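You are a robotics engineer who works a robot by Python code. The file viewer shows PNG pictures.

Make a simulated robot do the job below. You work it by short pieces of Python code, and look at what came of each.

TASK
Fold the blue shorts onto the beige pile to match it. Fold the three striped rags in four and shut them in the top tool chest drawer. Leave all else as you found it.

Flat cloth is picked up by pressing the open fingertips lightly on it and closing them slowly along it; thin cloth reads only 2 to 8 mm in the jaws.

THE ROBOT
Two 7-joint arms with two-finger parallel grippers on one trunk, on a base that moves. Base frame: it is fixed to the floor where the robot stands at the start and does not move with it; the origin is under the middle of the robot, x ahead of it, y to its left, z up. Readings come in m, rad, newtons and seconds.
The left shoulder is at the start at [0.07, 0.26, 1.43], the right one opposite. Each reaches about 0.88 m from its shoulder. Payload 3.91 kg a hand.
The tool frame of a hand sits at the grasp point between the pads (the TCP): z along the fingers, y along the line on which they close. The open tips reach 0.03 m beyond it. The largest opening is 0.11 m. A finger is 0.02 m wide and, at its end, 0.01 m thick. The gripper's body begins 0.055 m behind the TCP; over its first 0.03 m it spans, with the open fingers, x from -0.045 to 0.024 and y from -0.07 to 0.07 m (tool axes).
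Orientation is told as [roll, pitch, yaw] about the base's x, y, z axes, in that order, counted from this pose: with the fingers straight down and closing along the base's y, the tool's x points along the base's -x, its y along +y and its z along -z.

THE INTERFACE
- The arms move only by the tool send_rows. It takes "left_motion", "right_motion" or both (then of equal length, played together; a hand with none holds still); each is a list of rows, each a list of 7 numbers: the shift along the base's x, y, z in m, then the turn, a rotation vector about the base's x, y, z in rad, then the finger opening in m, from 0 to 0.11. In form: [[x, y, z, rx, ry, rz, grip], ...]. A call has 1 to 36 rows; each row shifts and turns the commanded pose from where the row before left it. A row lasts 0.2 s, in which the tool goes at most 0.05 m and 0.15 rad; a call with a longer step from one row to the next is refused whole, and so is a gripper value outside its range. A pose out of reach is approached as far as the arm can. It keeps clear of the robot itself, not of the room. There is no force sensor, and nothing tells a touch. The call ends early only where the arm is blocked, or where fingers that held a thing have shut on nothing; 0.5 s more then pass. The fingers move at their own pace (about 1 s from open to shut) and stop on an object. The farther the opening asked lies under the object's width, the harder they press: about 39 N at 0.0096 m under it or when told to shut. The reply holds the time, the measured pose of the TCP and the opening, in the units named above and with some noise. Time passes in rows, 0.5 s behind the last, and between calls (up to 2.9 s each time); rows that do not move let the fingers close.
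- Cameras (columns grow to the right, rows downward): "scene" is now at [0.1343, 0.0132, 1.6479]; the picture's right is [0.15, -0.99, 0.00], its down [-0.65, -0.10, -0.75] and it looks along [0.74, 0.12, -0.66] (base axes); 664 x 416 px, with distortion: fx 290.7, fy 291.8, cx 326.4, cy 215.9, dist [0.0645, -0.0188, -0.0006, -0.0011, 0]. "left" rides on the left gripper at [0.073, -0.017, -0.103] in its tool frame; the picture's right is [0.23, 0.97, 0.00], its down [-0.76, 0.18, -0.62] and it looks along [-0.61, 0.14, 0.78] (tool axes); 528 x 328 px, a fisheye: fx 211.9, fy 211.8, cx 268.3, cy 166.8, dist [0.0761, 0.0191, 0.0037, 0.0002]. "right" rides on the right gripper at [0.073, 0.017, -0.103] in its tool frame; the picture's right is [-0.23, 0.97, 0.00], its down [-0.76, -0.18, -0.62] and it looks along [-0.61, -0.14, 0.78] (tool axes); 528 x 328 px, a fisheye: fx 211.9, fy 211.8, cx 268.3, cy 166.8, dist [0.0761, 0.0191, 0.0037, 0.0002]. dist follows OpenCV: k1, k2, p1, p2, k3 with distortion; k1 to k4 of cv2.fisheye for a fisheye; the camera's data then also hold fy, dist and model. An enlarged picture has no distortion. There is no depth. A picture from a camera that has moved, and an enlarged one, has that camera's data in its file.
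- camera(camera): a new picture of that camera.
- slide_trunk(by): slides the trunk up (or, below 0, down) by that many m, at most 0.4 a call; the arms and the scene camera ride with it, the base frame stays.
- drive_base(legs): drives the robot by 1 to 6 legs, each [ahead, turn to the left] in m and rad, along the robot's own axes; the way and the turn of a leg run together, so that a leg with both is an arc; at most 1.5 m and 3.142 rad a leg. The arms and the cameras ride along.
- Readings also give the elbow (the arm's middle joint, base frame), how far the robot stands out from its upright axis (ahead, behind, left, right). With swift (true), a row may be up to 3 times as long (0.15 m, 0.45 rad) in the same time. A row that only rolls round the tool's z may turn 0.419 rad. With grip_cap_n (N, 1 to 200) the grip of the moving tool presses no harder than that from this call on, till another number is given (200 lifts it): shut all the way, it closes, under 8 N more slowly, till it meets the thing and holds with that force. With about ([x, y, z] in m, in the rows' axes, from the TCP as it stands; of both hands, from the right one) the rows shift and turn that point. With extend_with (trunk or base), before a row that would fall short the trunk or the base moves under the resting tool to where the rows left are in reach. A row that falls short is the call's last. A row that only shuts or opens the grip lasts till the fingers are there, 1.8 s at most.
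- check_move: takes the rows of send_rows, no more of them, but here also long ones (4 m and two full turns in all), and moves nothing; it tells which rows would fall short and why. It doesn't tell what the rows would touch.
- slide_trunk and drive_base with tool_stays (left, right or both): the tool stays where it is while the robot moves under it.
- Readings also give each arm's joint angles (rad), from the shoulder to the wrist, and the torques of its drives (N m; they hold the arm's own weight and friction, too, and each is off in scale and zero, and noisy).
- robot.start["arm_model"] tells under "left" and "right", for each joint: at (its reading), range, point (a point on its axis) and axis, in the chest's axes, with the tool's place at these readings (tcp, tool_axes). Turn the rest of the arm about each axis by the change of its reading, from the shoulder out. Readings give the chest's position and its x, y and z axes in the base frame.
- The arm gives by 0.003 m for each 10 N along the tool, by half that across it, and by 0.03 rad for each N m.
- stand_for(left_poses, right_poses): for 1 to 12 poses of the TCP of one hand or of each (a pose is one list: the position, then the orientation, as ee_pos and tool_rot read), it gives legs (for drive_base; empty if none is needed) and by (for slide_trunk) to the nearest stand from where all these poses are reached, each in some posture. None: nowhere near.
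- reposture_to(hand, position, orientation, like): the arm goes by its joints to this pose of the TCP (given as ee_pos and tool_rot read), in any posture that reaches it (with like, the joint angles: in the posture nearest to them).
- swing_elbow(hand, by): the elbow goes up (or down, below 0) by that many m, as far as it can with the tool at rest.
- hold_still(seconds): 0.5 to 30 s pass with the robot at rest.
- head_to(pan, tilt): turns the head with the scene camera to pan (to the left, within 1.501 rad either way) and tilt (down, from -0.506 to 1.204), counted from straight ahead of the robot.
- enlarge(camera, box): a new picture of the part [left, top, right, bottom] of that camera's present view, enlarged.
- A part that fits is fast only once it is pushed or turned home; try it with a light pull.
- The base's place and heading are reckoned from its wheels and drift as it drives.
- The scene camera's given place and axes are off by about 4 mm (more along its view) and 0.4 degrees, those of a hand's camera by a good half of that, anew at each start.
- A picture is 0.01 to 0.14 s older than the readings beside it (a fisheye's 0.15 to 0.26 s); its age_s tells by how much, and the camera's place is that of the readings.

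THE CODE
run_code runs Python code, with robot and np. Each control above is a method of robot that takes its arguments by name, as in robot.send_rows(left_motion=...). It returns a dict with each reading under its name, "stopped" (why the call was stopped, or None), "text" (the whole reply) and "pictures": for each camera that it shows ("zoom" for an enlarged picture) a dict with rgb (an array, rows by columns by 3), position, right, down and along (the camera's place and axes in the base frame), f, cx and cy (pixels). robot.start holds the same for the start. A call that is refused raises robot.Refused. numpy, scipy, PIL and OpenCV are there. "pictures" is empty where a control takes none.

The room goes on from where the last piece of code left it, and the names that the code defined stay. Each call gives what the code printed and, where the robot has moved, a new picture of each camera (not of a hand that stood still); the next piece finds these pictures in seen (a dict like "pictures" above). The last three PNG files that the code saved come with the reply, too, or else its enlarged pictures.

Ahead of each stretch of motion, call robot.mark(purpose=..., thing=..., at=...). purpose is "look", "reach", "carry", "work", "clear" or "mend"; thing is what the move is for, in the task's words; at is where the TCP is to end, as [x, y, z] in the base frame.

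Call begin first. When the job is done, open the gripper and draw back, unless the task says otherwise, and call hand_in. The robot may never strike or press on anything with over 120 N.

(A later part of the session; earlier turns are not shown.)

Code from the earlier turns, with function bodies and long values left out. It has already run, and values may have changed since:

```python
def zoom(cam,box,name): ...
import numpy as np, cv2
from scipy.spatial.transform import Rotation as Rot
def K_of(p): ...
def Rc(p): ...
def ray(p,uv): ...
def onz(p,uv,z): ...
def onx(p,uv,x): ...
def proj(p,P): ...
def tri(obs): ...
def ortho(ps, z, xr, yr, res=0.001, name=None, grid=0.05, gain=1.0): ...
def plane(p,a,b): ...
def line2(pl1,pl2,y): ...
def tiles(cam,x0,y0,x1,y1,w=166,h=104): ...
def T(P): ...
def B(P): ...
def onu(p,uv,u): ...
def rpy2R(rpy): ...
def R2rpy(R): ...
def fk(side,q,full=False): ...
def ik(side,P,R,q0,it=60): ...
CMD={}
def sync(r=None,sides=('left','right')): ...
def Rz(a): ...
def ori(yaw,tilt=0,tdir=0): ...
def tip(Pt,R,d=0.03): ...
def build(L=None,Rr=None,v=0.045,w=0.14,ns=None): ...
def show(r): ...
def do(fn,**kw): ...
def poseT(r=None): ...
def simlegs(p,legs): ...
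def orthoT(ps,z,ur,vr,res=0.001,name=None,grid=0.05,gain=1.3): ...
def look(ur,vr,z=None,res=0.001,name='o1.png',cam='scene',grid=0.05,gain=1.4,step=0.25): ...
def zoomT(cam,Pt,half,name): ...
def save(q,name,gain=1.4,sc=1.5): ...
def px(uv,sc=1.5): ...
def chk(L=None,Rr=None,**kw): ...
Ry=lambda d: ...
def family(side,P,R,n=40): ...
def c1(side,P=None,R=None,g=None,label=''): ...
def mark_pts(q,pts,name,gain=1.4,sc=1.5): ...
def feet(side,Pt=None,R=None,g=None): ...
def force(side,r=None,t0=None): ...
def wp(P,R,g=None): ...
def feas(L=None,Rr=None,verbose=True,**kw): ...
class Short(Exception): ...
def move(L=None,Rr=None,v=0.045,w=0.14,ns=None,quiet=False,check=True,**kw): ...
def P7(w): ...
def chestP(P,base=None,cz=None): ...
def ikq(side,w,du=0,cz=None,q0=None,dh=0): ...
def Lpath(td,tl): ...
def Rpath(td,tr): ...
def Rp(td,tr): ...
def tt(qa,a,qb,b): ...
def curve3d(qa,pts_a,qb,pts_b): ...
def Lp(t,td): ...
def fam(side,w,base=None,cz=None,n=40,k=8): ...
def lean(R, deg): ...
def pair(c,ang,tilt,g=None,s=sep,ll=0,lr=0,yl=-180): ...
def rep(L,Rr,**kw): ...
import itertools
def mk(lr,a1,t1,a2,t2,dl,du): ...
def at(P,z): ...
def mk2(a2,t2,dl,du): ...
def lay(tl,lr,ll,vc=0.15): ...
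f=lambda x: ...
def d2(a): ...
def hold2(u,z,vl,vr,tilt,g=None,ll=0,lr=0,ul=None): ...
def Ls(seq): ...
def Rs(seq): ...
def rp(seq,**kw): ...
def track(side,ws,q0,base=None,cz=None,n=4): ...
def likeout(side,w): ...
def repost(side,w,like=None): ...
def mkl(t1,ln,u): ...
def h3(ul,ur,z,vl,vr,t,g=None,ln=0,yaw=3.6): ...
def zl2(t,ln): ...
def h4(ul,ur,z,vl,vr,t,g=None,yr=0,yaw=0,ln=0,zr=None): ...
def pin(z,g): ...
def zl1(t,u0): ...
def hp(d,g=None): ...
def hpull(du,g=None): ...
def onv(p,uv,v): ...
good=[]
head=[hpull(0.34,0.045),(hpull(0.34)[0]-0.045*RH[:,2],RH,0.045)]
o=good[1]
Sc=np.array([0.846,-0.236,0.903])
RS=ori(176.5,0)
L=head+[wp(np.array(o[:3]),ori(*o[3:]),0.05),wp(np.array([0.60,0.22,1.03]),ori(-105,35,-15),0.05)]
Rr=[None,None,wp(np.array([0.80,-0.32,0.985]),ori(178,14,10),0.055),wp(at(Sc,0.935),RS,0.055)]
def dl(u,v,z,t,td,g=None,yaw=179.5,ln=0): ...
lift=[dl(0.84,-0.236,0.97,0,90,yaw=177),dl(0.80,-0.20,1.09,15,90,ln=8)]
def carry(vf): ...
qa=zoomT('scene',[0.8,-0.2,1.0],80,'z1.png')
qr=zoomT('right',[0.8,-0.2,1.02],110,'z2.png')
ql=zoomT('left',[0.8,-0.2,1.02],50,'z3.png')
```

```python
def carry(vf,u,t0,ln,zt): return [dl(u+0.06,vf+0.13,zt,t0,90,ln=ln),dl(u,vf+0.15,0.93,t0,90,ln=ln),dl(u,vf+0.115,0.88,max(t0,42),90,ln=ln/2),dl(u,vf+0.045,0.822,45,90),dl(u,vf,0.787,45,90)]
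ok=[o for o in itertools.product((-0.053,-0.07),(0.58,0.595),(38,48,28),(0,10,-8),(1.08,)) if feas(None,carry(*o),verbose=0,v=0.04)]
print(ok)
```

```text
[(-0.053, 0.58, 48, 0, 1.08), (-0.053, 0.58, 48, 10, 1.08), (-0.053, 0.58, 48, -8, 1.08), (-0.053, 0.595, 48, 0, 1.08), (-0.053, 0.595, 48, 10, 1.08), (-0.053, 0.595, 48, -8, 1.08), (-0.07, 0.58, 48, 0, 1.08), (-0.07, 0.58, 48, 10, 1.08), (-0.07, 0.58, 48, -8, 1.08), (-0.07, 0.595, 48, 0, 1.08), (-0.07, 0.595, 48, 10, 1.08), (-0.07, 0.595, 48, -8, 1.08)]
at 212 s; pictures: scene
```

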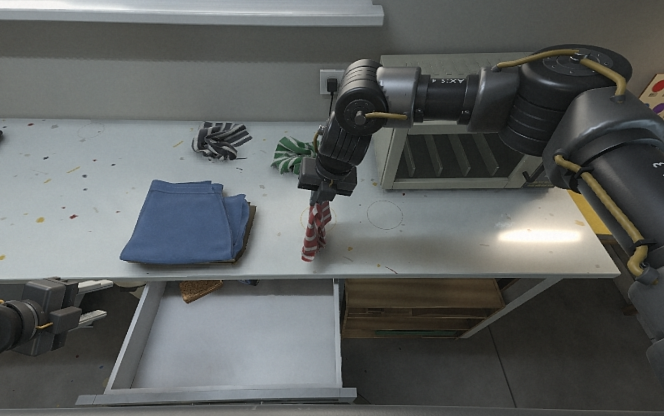

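```python
Rr=[dl(0.66,-0.08,1.09,35,90,ln=4),dl(0.595,0.07,1.03,48,90)]+carry(-0.053,0.58,48,0,1.08)[1:4]
r=move(None,Rr,v=[0.045,0.045,0.04,0.03,0.03])
ps,raw=look((0.44,0.74),(-0.3,0.3),z=0.755,res=0.0007,name='o1.png')
ql=zoomT('left',[0.58,0.05,0.77],70,'z2.png')
```

```text
t=215.9 stopped=None base=[0.2933, -0.1767, 0.186] chestz=1.425
 left tipT=[0.6006 0.2191 1.0298] err=[ 0.0008 -0.0008 -0.0002] gap=0.0505 q=[-0.57  1.77 -0.59  2.3   0.25 -0.49 -0.18] elbowT=[0.38 0.4  1.46]
 right tipT=[ 0.5802 -0.0084  0.8215] err=[ 0.0003 -0.0004 -0.0005] gap=0.0037 q=[ 0.78 -0.11 -1.99  1.16 -0.2  -0.21 -0.63] elbowT=[ 0.58 -0.42  1.15]
at 216 s; pictures: scene, right, o1.png, z2.png
```

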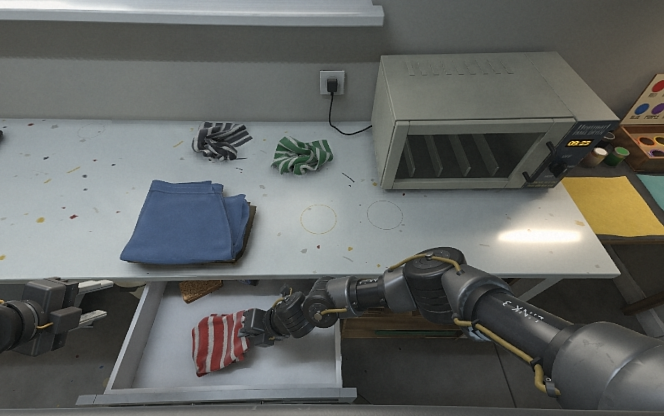

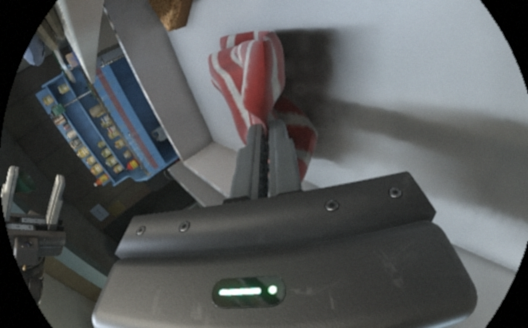

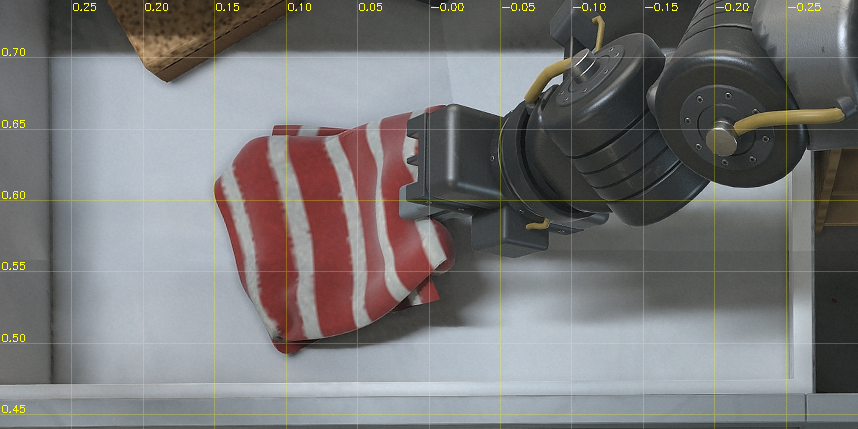

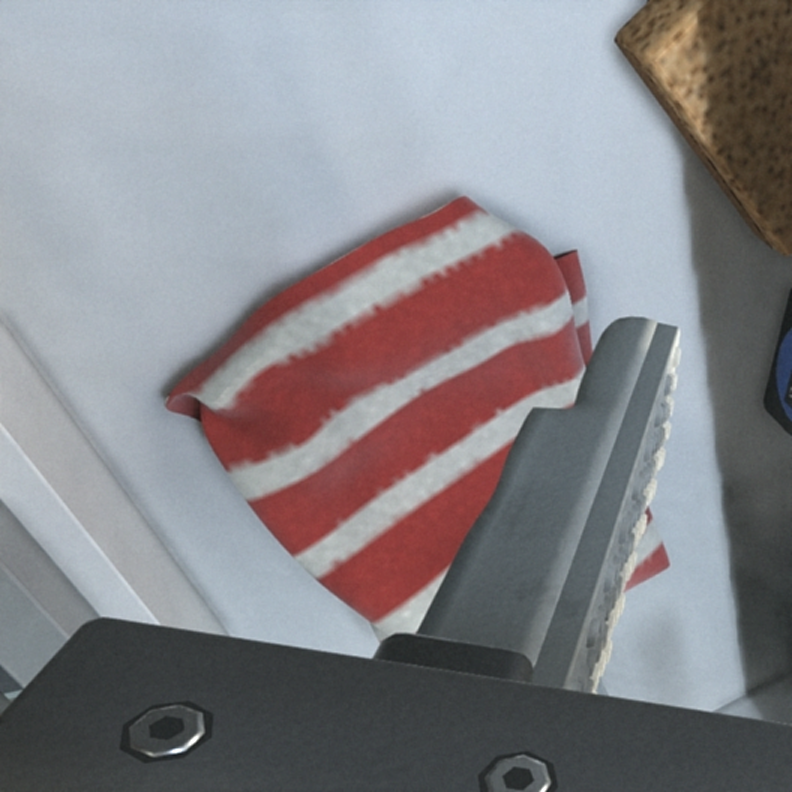

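```python
qa=zoomT('scene',[0.57,0.05,0.77],45,None); save(qa,'z1.png',gain=1.5)
qr=zoomT('right',[0.57,0.04,0.77],80,None); save(qr,'z2.png',gain=1.5)
```

```text
at 216 s; pictures: z1.png, z2.png
```

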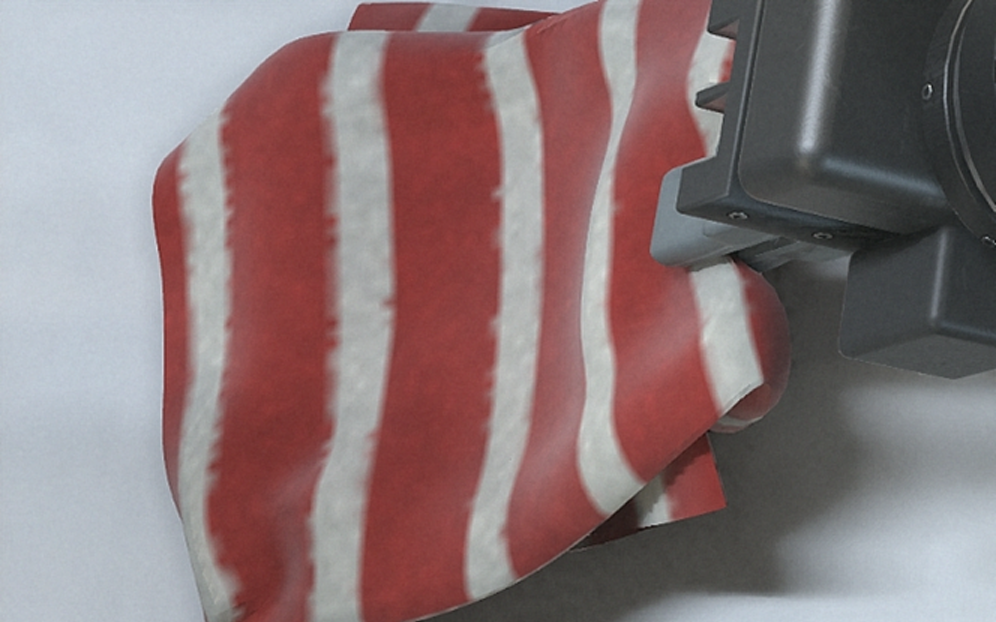

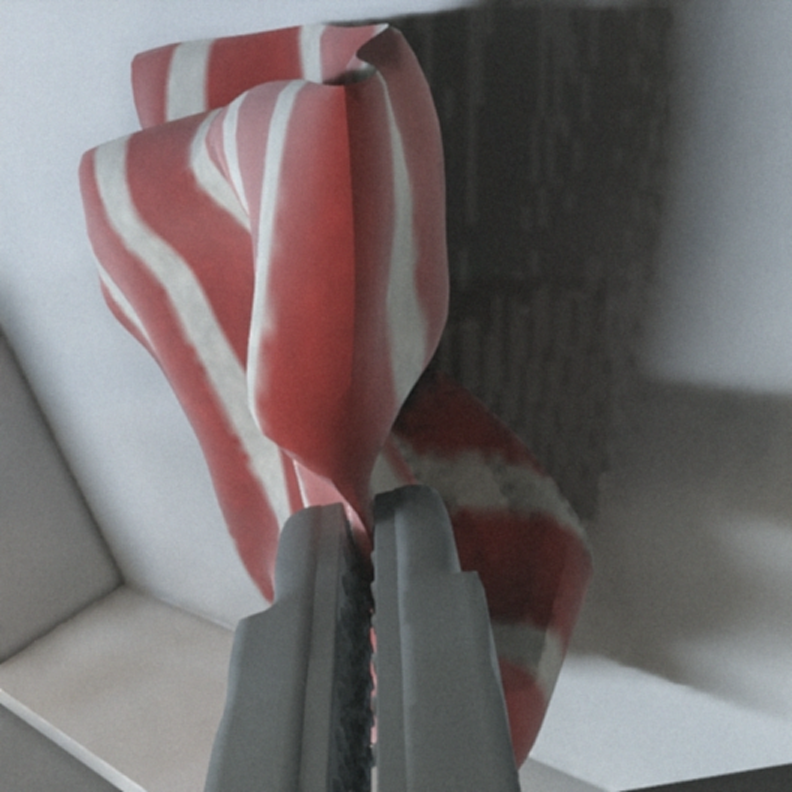

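```python
Rr=[dl(0.585,0.03,0.90,46,90),dl(0.595,0.10,0.975,48,90)]
robot.mark(purpose='mend',thing='red striped rag',at=list(Rr[-1][0]))
r=move(None,Rr,v=0.035)
qa=zoomT('scene',[0.59,0.11,0.89],60,None); save(qa,'z1.png',gain=1.5)
ql=zoomT('left',[0.59,0.11,0.89],100,None); save(ql,'z2.png',gain=1.5)
```

```text
t=218.0 stopped=None base=[0.2933, -0.1767, 0.186] chestz=1.425
 left tipT=[0.6006 0.2188 1.0299] err=[ 0.0008 -0.0011 -0.0001] gap=0.0505 q=[-0.57  1.77 -0.59  2.3   0.25 -0.49 -0.18] elbowT=[0.38 0.4  1.46]
 right tipT=[0.5957 0.0993 0.9739] err=[ 0.0008 -0.0006 -0.0012] gap=0.0037 q=[ 0.98 -0.29 -1.79  1.26 -0.44 -0.34 -0.4 ] elbowT=[ 0.61 -0.35  1.22]
at 220 s; pictures: scene, right, z1.png, z2.png
```

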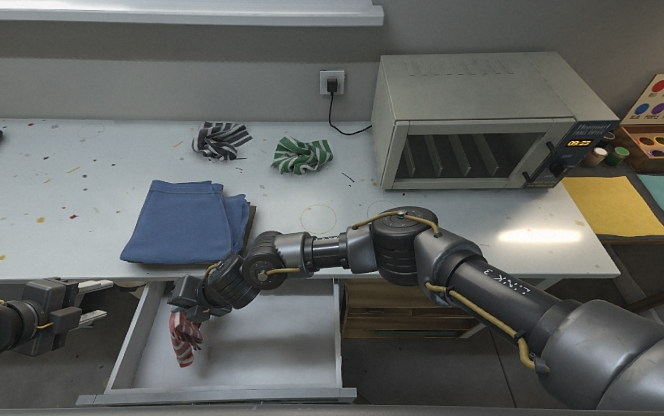

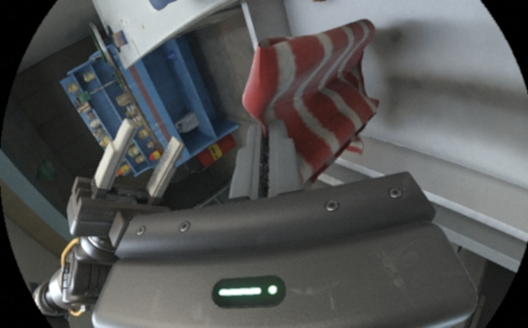

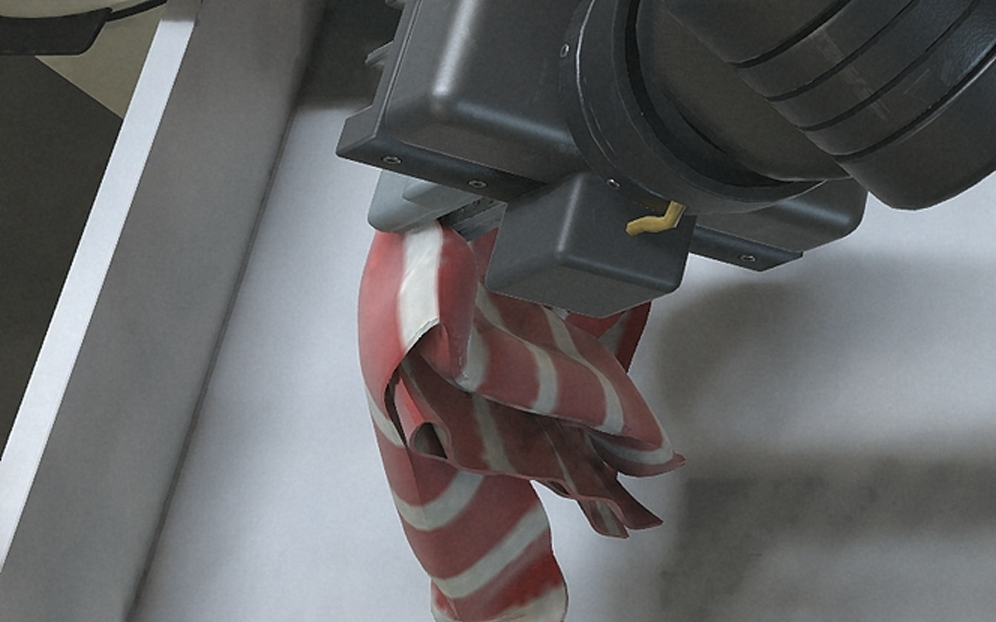

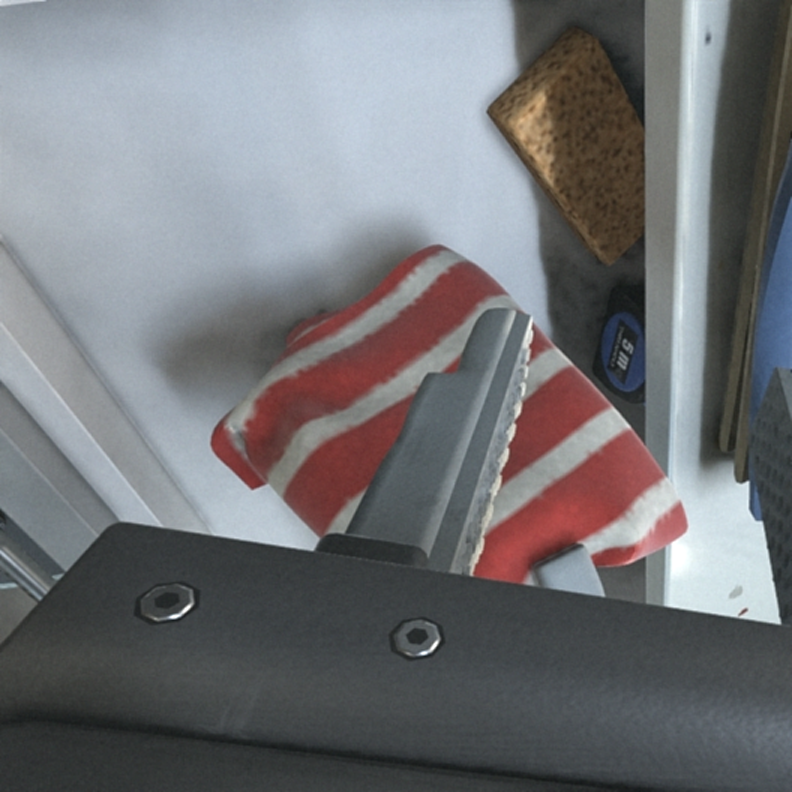

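```python
def drag(v0,t): return [dl(0.60,v0,0.97,t,90),dl(0.598,v0-0.05,0.925,t,90),dl(0.592,0.04,0.875,50,90),dl(0.588,-0.04,0.832,44,90),dl(0.585,-0.095,0.80,40,90)]
Lq=[wp(np.array([0.62,0.30,1.07]),ori(-105,35,-15),0.05),None,None,None,None]
ok=[o for o in itertools.product((0.19,0.17,0.15),(55,62)) if feas(Lq,drag(*o),verbose=0,v=0.03)]
print(ok)
robot.mark(purpose='carry',thing='red striped rag',at=list(drag(*ok[0])[-1][0]))
r=move(Lq,drag(*ok[0]),v=0.03)
ps,raw=look((0.44,0.74),(-0.3,0.3),z=0.755,res=0.0007,name='o1.png')
qr=zoomT('right',[0.58,-0.02,0.77],90,None); save(qr,'z2.png',gain=1.5)
ql=zoomT('left',[0.58,-0.0,0.77],50,'z3.png')
```

```text
[]
Traceback (most recent call last):
  File "code102", line 6, in <module>
    robot.mark(purpose='carry',thing='red striped rag',at=list(drag(*ok[0])[-1][0]))
                                                                     ~~^^^
IndexError: list index out of range
at 221 s; pictures: scene
```

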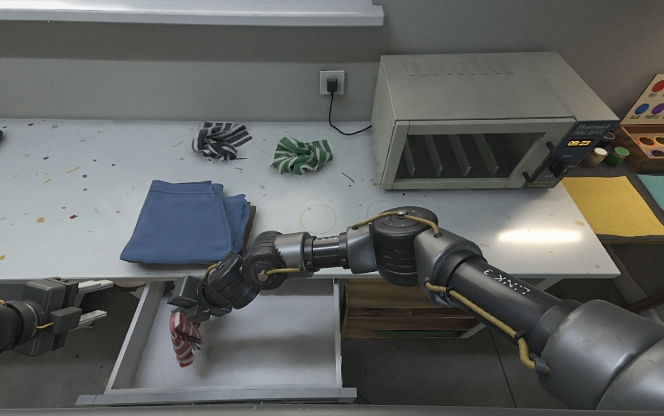

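```python
def rp1(L,Rr,**kw): return rep(L,Rr,**kw).replace('another posture of the arm reaches the last pose','AP').replace('; with extend_with the robot looks for a place from which the rows are in reach','').replace(' (1 is at the shoulder)','')
print(rp1(Lq,None,v=0.03))
for o in ((0.19,62),(0.17,62),(0.17,70),(0.19,72),(0.15,60)): print(o,rp1(None,drag(*o),v=0.03))
```

```text
every row is in reach
(0.19, 62) right hand would fall short: row 1, 2, 3 (row 1: the arm would meet the robot's body; short by 0.004 m and 0.017 rad; AP)
(0.17, 62) right hand would fall short: row 2, 3 (row 2: the arm would meet the robot's body; short by 0.017 m and 0.052 rad; AP)
(0.17, 70) right hand would fall short: row 2, 3 (row 2: the arm would meet the robot's body; short by 0.011 m and 0.07 rad; AP)
(0.19, 72) right hand would fall short: row 2, 3 (row 2: the arm would meet the robot's body; short by 0.026 m and 0.122 rad; AP)
(0.15, 60) right hand would fall short: row 2 (row 2: the arm would meet the robot's body; short by 0.018 m and 0.07 rad; AP)
at 221 s; pictures: scene
```

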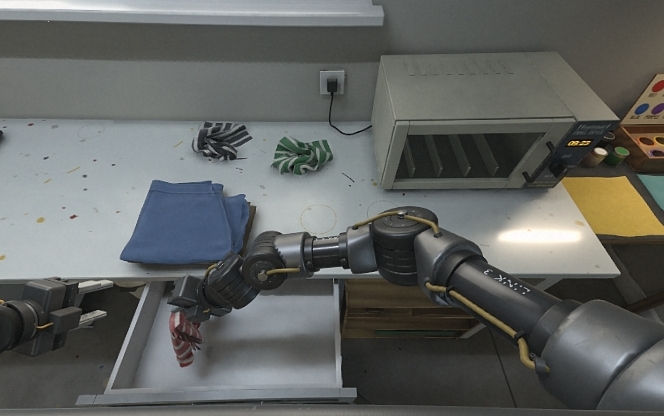

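```python
robot.mark(purpose='carry',thing='red striped rag',at=list(drag(0.18,55)[-1][0]))
r=do('drive_base',legs=[[0.0,0.28]],tool_stays='right'); CMD['right'][2]=0.0; print(poseT())
ok=[o for o in itertools.product((0.19,0.17,0.15),(55,62,48)) if feas(None,drag(*o),verbose=0,v=0.03)]
print(ok)
r=move(None,drag(*ok[0]),v=0.03)
ps,raw=look((0.44,0.74),(-0.3,0.3),z=0.755,res=0.0007,name='o1.png')
qr=zoomT('right',[0.58,-0.02,0.77],90,None); save(qr,'z2.png',gain=1.5)
ql=zoomT('left',[0.58,-0.0,0.77],50,'z3.png')
```

```text
t=225.1 stopped=None base=[0.2946, -0.1798, 0.471] chestz=1.425
 left tipT=[0.4618 0.298  1.0297] err=[0. 0. 0.] gap=0.0505 q=[-0.56  1.77 -0.6   2.3   0.24 -0.49 -0.18] elbowT=[0.2  0.42 1.46]
 right tipT=[0.5949 0.1001 0.974 ] err=[0. 0. 0.] gap=0.0037 q=[ 0.98 -0.   -1.73  1.53 -0.39 -0.54 -0.32] elbowT=[ 0.68 -0.34  1.21]
[ 0.2556 -0.2319  0.282 ]
[(0.19, 55), (0.19, 62), (0.19, 48), (0.17, 55), (0.17, 62), (0.17, 48), (0.15, 55), (0.15, 62), (0.15, 48)]
t=230.0 stopped=None base=[0.2946, -0.1798, 0.471] chestz=1.425
 left tipT=[0.4618 0.2982 1.0296] err=[-0.0001  0.0002 -0.0001] gap=0.0505 q=[-0.56  1.77 -0.6   2.3   0.24 -0.49 -0.18] elbowT=[0.2  0.42 1.46]
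 right tipT=[ 0.585  -0.0945  0.7998] err=[-0.0002  0.0005 -0.0002] gap=0.0037 q=[ 0.76  0.32 -1.98  1.52 -0.06 -0.42 -0.63] elbowT=[ 0.65 -0.48  1.15]
at 230 s; pictures: scene, right, left, o1.png, z2.png, z3.png
```

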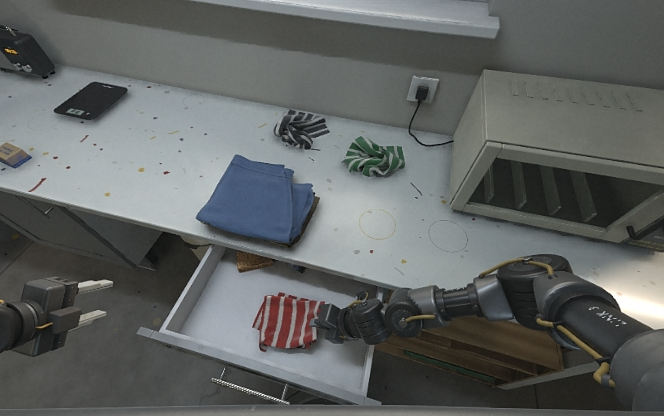

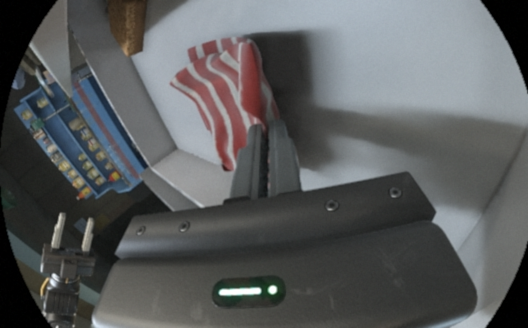

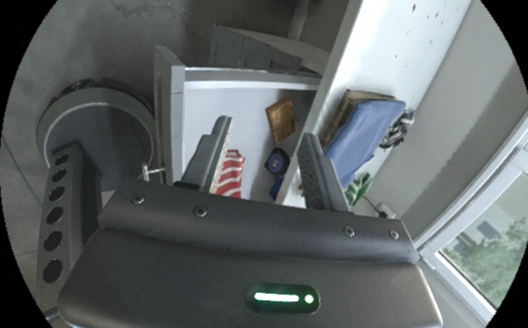

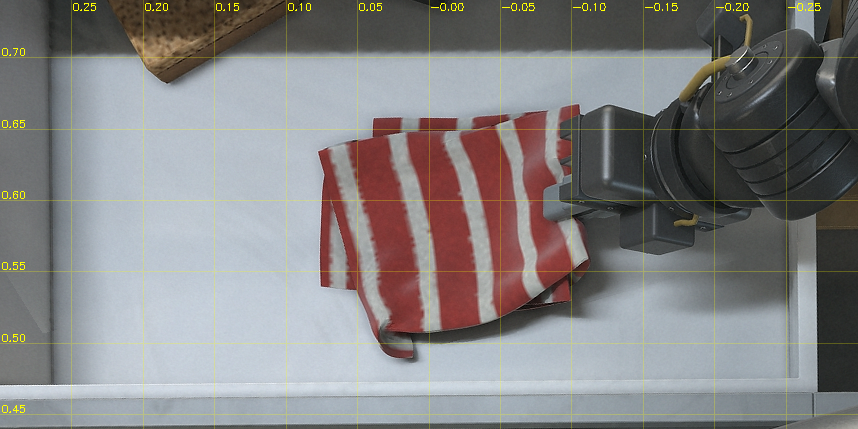

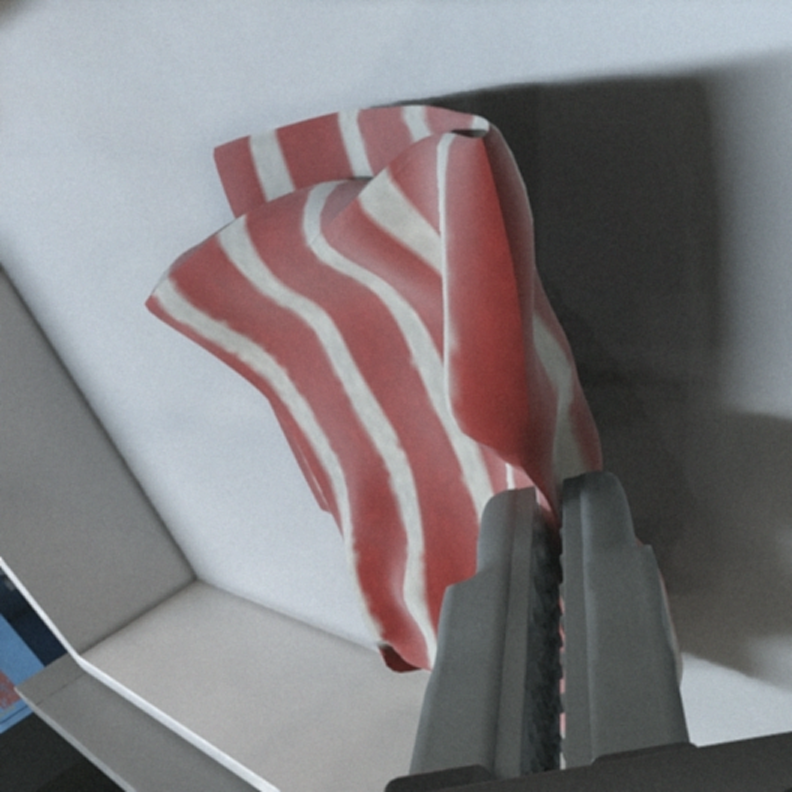

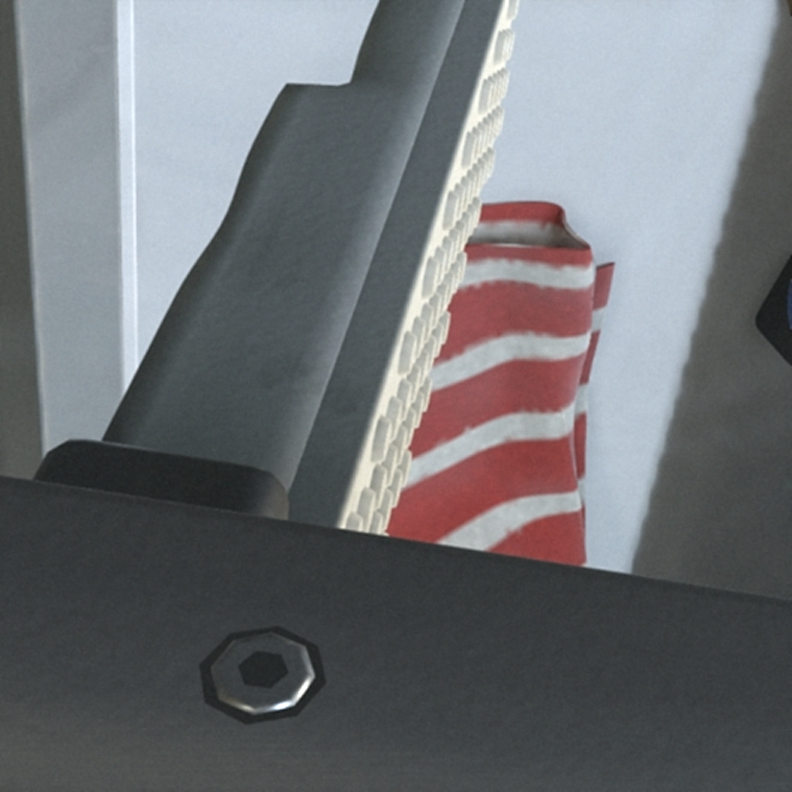

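```python
Cc=np.array([0.563,0.066,0.755]); RC=ori(-90,0)
rs=np.random.RandomState(3); good=[]
tail=[wp(at(Cc,0.80),RC,0.03),wp(at(Cc,0.745),RC),wp(np.array([0.6,0.04,0.95]),ori(-90,15,-10)),wp(np.array([0.72,-0.05,1.2]),ori(-90,35,-10)),wp(np.array([0.85,-0.1,1.30]),ori(-90,50,-10))]
for i in range(20):
    o=(rs.uniform(0.54,0.58),rs.uniform(0.09,0.16),rs.uniform(0.92,0.96),rs.uniform(-100,-85),rs.uniform(5,22),rs.uniform(-70,-10))
    if feas([wp(np.array(o[:3]),ori(*o[3:]),0.035)]+tail,None,verbose=0,v=0.05,w=0.149): good.append(o)
print(np.round(good,2))
o=good[0]
robot.mark(purpose='mend',thing='red striped rag',at=list(tip(Cc,RC)))
r=move([wp(np.array(o[:3]),ori(*o[3:]),0.035),tail[0]],None,v=0.045)
ql=zoomT('left',Cc,80,None); mark_pts(ql,feet('left',Cc),'z1.png')
qa=zoomT('scene',[0.56,0.04,0.76],35,None); save(qa,'z2.png',gain=1.5)
```

```text
[[  0.56   0.14   0.93 -92.34  20.18 -16.22]
 [  0.55   0.1    0.92 -93.39   5.51 -42.59]
 [  0.57   0.11   0.95 -91.14   5.41 -36.47]
 [  0.55   0.12   0.93 -89.6   12.49 -60.59]
 [  0.56   0.14   0.93 -96.67  11.6  -13.82]
 [  0.58   0.14   0.96 -87.31  11.43 -64.47]
 [  0.57   0.13   0.93 -96.62  11.91 -41.86]
 [  0.55   0.11   0.94 -87.09  14.97 -52.99]
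 [  0.55   0.12   0.93 -96.98  13.74 -64.77]
 [  0.56   0.12   0.95 -88.8   16.75 -28.65]
 [  0.55   0.14   0.93 -91.41  10.54 -43.29]
 [  0.54   0.11   0.96 -96.54  16.76 -30.97]
 [  0.57   0.12   0.94 -99.     6.23 -58.06]
 [  0.55   0.1    0.93 -91.7    8.19 -12.87]
 [  0.57   0.13   0.95 -96.04  20.75 -19.65]
 [  0.57   0.12   0.95 -88.83  16.23 -15.16]
 [  0.57   0.12   0.94 -97.05   8.27 -26.46]
 [  0.57   0.16   0.95 -91.85   6.53 -40.67]
 [  0.58   0.15   0.94 -93.17   8.71 -59.37]
 [  0.54   0.15   0.95 -97.85  12.04 -67.05]]
t=232.9 stopped=None base=[0.2946, -0.1798, 0.471] chestz=1.425
 left tipT=[0.5635 0.0657 0.8011] err=[ 0.0004 -0.0001  0.0011] gap=0.0316 q=[ 0.61  0.49 -1.24  1.54 -1.26 -0.8   0.48] elbowT=[0.41 0.25 1.15]
 right tipT=[ 0.5849 -0.0952  0.8   ] err=[-0.0002 -0.0002  0.    ] gap=0.0037 q=[ 0.76  0.32 -1.98  1.52 -0.06 -0.42 -0.63] elbowT=[ 0.65 -0.48  1.15]
at 233 s; pictures: scene, left, z1.png, z2.png
```

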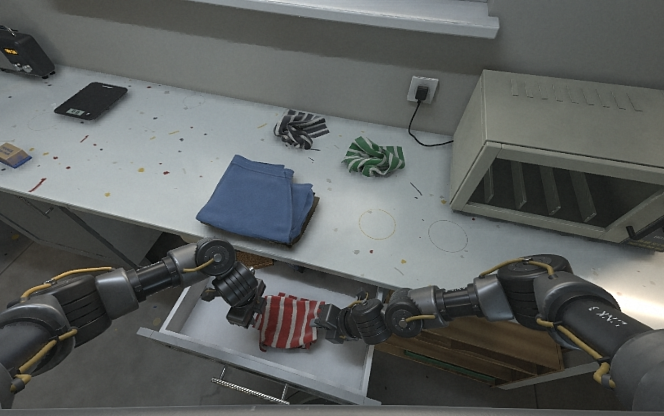

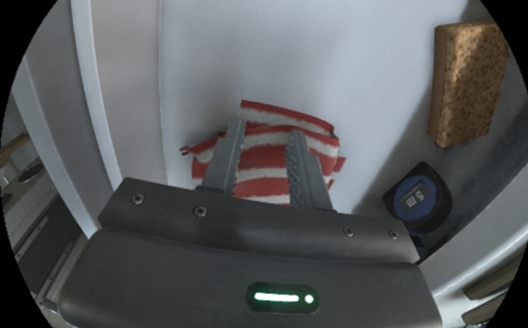

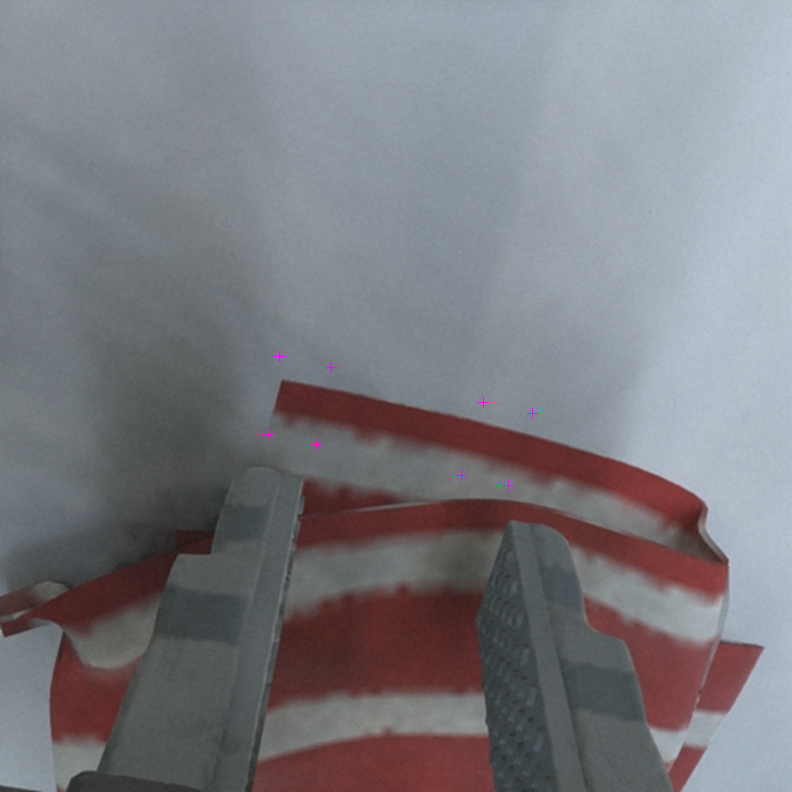

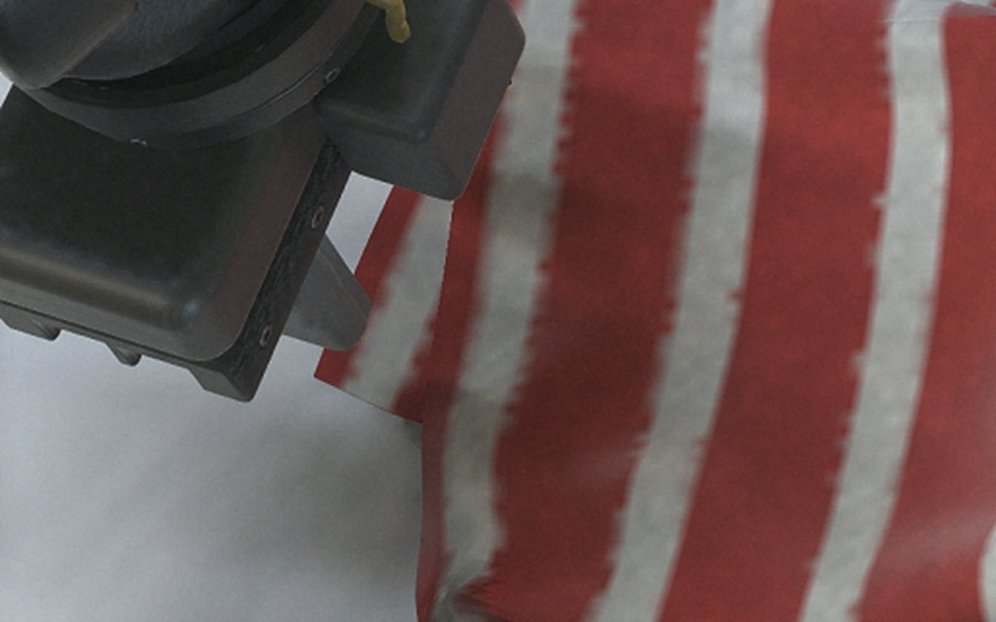

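```python
import inspect
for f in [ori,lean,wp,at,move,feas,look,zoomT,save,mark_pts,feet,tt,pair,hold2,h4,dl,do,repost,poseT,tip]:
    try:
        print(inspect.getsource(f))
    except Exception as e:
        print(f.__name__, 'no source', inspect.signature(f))
print(poseT(), CMD)
q=robot.camera(camera='scene')['pictures']['scene']; save(q,'s.png')
q2=robot.camera(camera='left')['pictures']['left']; save(q2,'l.png')
q3=robot.camera(camera='right')['pictures']['right']; save(q3,'r.png')
```

```text
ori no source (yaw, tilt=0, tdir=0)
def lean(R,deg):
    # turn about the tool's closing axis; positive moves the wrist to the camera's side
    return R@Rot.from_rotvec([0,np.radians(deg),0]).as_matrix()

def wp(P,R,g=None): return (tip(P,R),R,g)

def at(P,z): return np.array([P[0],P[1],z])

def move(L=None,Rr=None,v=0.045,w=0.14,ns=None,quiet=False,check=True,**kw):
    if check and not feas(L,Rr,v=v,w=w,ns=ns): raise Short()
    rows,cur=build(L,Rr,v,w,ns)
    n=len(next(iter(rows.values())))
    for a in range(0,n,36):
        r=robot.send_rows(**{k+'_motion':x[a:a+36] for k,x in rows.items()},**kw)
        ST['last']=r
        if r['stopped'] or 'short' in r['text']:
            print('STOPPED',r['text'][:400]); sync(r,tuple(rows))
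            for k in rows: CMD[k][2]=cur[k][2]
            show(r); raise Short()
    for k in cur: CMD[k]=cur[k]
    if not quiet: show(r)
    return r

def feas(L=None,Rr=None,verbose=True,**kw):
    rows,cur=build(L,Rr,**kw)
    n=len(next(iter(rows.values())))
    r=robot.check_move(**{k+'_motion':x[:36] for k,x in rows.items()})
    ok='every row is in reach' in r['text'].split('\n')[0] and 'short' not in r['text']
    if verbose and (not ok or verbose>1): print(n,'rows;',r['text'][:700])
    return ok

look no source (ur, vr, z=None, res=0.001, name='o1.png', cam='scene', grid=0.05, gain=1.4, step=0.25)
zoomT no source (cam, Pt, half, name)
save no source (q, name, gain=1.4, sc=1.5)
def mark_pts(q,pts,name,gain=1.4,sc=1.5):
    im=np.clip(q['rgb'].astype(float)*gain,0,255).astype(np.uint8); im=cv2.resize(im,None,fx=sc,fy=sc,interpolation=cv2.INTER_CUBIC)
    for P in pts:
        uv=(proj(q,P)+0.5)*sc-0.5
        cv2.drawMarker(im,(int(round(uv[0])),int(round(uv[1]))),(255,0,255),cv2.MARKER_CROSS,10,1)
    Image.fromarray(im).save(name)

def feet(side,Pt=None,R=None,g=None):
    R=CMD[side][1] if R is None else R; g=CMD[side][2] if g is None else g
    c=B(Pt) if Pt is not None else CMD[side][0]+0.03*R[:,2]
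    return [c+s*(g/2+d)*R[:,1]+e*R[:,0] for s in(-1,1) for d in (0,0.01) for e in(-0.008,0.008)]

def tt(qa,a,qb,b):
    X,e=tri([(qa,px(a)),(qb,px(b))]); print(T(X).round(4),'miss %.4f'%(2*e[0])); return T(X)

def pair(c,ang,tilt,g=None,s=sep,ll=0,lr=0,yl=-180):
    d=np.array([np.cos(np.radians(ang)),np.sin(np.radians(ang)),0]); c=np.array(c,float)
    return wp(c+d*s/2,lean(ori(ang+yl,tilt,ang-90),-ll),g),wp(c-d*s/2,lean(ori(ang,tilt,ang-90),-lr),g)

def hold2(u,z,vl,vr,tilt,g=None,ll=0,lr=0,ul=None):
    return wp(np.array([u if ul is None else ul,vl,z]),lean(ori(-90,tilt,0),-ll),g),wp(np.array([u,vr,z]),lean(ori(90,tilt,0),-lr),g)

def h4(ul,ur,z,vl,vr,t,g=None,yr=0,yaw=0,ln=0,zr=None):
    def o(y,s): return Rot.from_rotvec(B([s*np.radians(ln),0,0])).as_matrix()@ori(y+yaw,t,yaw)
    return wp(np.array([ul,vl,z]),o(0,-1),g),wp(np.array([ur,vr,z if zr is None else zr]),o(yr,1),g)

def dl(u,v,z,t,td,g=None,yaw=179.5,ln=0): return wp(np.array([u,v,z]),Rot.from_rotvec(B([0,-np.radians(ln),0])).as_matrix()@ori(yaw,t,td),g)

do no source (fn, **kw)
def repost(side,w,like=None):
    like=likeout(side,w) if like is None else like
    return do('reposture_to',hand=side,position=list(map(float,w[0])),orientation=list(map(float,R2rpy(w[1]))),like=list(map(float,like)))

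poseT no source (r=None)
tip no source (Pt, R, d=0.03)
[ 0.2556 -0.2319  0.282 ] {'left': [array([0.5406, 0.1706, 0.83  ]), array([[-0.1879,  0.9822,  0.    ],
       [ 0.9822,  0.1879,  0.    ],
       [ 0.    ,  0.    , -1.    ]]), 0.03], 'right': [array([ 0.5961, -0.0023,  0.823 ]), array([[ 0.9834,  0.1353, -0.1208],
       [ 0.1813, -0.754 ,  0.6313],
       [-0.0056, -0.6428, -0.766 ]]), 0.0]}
at 233 s; pictures: s.png, l.png, r.png
```

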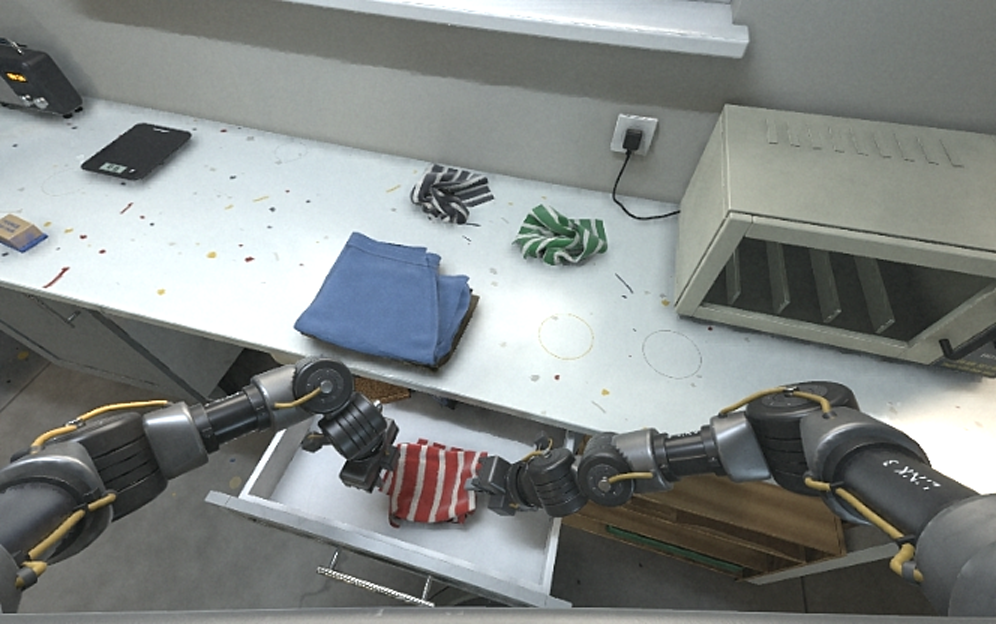

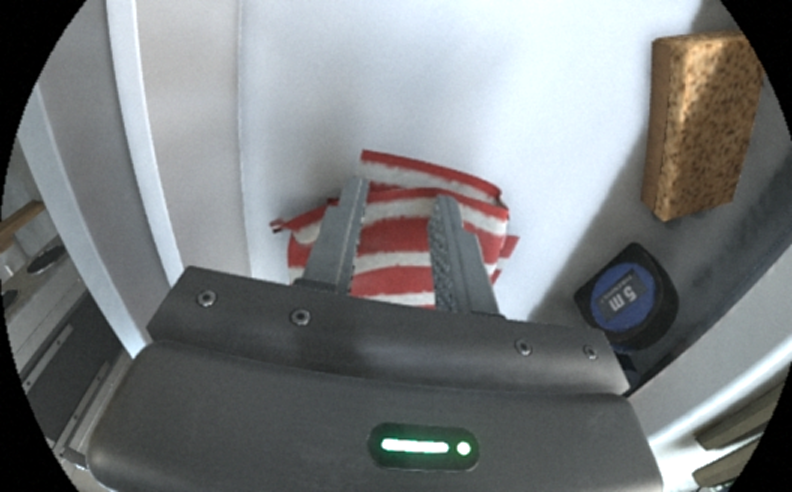

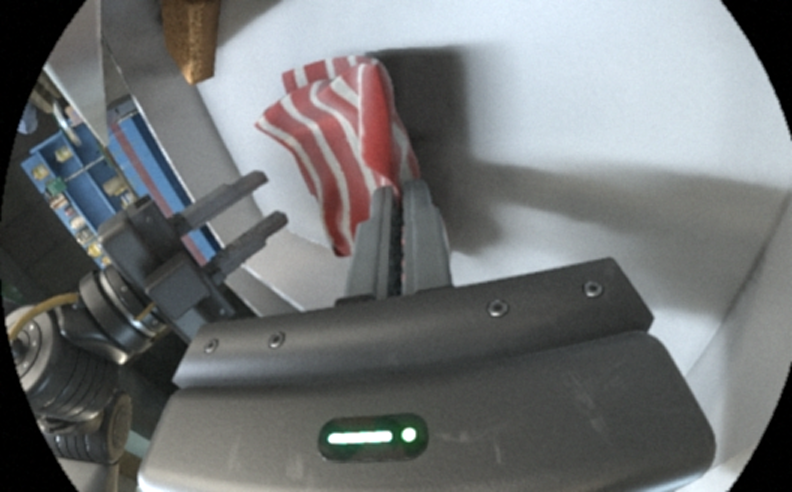

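```python
Cc=tt(ql,(283,381),qa,(315,376))
qs=zoomT('scene',np.array([0.6,0.0,0.76]),45,'a.png')
ql2=robot.enlarge(camera='left',box=[164,70,364,210])['pictures']['zoom']
print(ql2['rgb'].shape)
P=np.array([0.5655,0.0617,Cc[2]])
mark_pts(ql2,feet('left',P),'b.png')
```

```text
[0.5392 0.0721 0.7617] miss 0.0010
(528, 528, 3)
at 233 s; pictures: a.png, b.png
```

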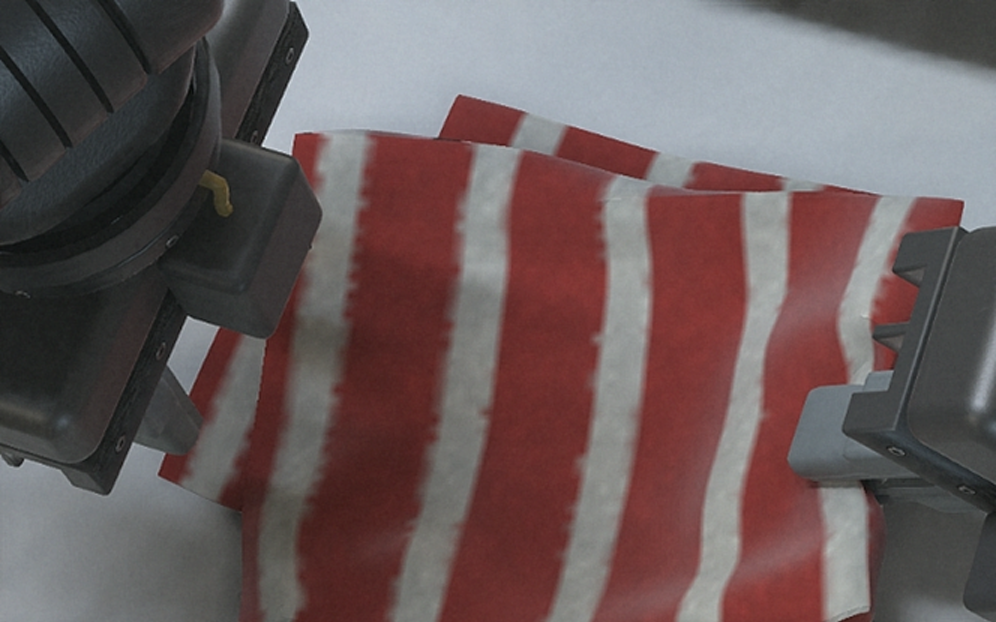

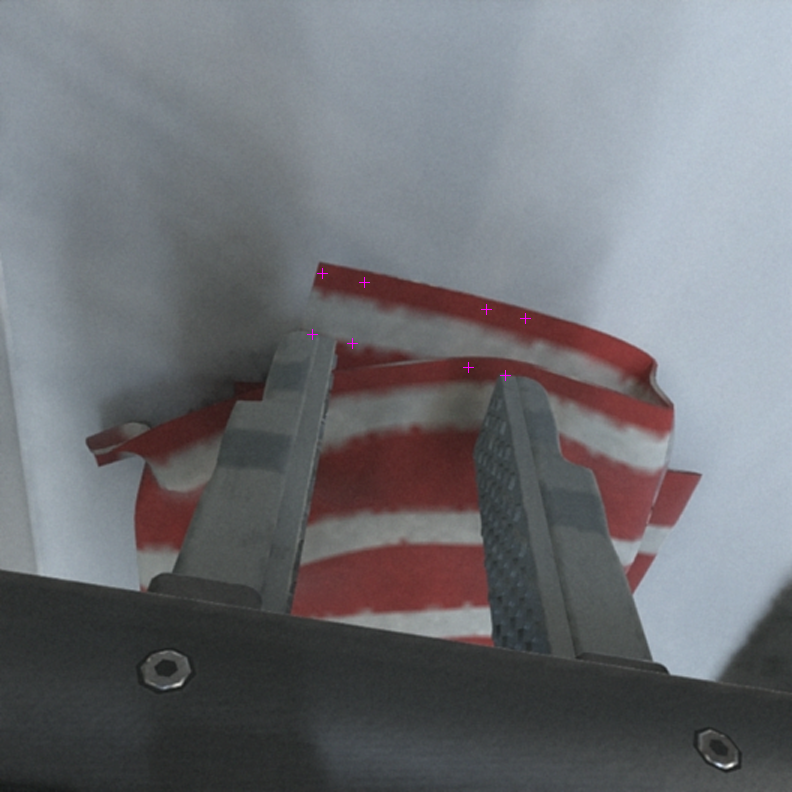

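```python
tt(ql2,(320,262),qs,(160,476))
tt(ql2,(672,405),qs,(297,133))
tt(ql2,(700,473),qs,(459,96))
for p in [(320,262),(400,278),(500,301),(600,333),(655,360)]: print('edge',T(onz(ql2,px(p),0.76)).round(4))
for z in (0.76,0.775):
  for p in [(340,371),(400,362),(480,357),(560,369),(672,405)]: print('upper',z,T(onz(ql2,px(p),z)).round(4))
  for p in [(244,510),(258,400),(268,340),(297,133)]: print('upper sc',z,T(onz(qs,px(p),z)).round(4))
```

```text
[0.5392 0.072  0.7609] miss 0.0009
[0.6251 0.0664 0.7847] miss 0.0015
[0.655  0.0353 0.7604] miss 0.0007
edge [0.5396 0.0715 0.76  ]
edge [0.5587 0.072  0.76  ]
edge [0.5837 0.0718 0.76  ]
edge [0.6106 0.0694 0.76  ]
edge [0.6271 0.0655 0.76  ]
upper 0.76 [0.5488 0.0442 0.76  ]
upper 0.76 [0.5635 0.0502 0.76  ]
upper 0.76 [0.5831 0.0562 0.76  ]
upper 0.76 [0.6043 0.0576 0.76  ]
upper 0.76 [0.6372 0.0541 0.76  ]
upper sc 0.76 [0.5371 0.0482 0.76  ]
upper sc 0.76 [0.5637 0.0558 0.76  ]
upper sc 0.76 [0.5789 0.0595 0.76  ]
upper sc 0.76 [0.6333 0.0744 0.76  ]
upper 0.775 [0.5486 0.0525 0.775 ]
upper 0.775 [0.562 0.058 0.775]
upper 0.775 [0.5799 0.0635 0.775 ]
upper 0.775 [0.5993 0.0647 0.775 ]
upper 0.775 [0.6294 0.0615 0.775 ]
upper sc 0.775 [0.5343 0.044  0.775 ]
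upper sc 0.775 [0.5605 0.0515 0.775 ]
upper sc 0.775 [0.5753 0.0551 0.775 ]
upper sc 0.775 [0.6288 0.0697 0.775 ]
at 233 s; pictures: none, as the robot has not moved
```

```python
P=np.array([0.563,0.067,0.757])
robot.mark(purpose='mend',thing='red striped rag',at=list(map(float,tip(P,RC))))
r=move(Ls([wp(at(P,0.772),RC,0.026)])[0] if False else [wp(at(P,0.772),RC,0.026),wp(P,RC,0.026)],None,v=0.02)
print(r['text'][:900])
ql2=robot.enlarge(camera='left',box=[164,70,364,210])['pictures']['zoom']; save(ql2,'b.png')
```

```text
t=234.0 stopped=None base=[0.2946, -0.1798, 0.471] chestz=1.425
 left tipT=[0.5641 0.067  0.7621] err=[0.0008 0.0003 0.0051] gap=0.0257 q=[ 0.57  0.47 -1.28  1.4  -1.08 -0.78  0.3 ] elbowT=[0.4  0.23 1.14]
 right tipT=[ 0.5843 -0.0956  0.8002] err=[-0.0007 -0.0008  0.0002] gap=0.0037 q=[ 0.76  0.32 -1.98  1.52 -0.06 -0.42 -0.63] elbowT=[ 0.65 -0.48  1.15]
t: 234.0
left_ee_pos: [0.5412, 0.1719, 0.7921]
left_tool_rot: [0.007, -0.005, -1.386]
left_finger_gap: 0.0257
left_joint angles: [0.571, 0.471, -1.276, 1.401, -1.075, -0.777, 0.298]
left_joint torques: [12.51, 2.34, 3.16, 2.62, 0.12, 0.15, 0.08]
left_elbow: [0.349, 0.306, 1.135]
right_ee_pos: [0.5954, -0.0031, 0.8232]
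right_tool_rot: [-0.698, -0.002, -2.96]
right_finger_gap: 0.0037
right_joint angles: [0.761, 0.316, -1.979, 1.522, -0.056, -0.422, -0.634]
right_joint torques: [10.87, -2.1, 7.05, 2.47, 0.89, 0.35, -0.04]
right_elbow: [0.733, -0.347, 1.15]
left joints allow a turn about the tool's z of: [4.014, -5.585]
trunk travel left (down, up): [-0.935, 0.005]
robot x, y, heading: [0.2946, -0.1798, 0.471]
stands out: [0.47, 0.28, 0.48, 0.43]
chest position: [0.2924, -0.1781, 1.4253]
chest axes: [[0.8924, 0.4513, 0.0012], [-0.4513, 0.8924, 0.0005], [-0.0009, -0.001, 1.0]]
head pan, tilt:
at 234 s; pictures: scene, left, b.png
```

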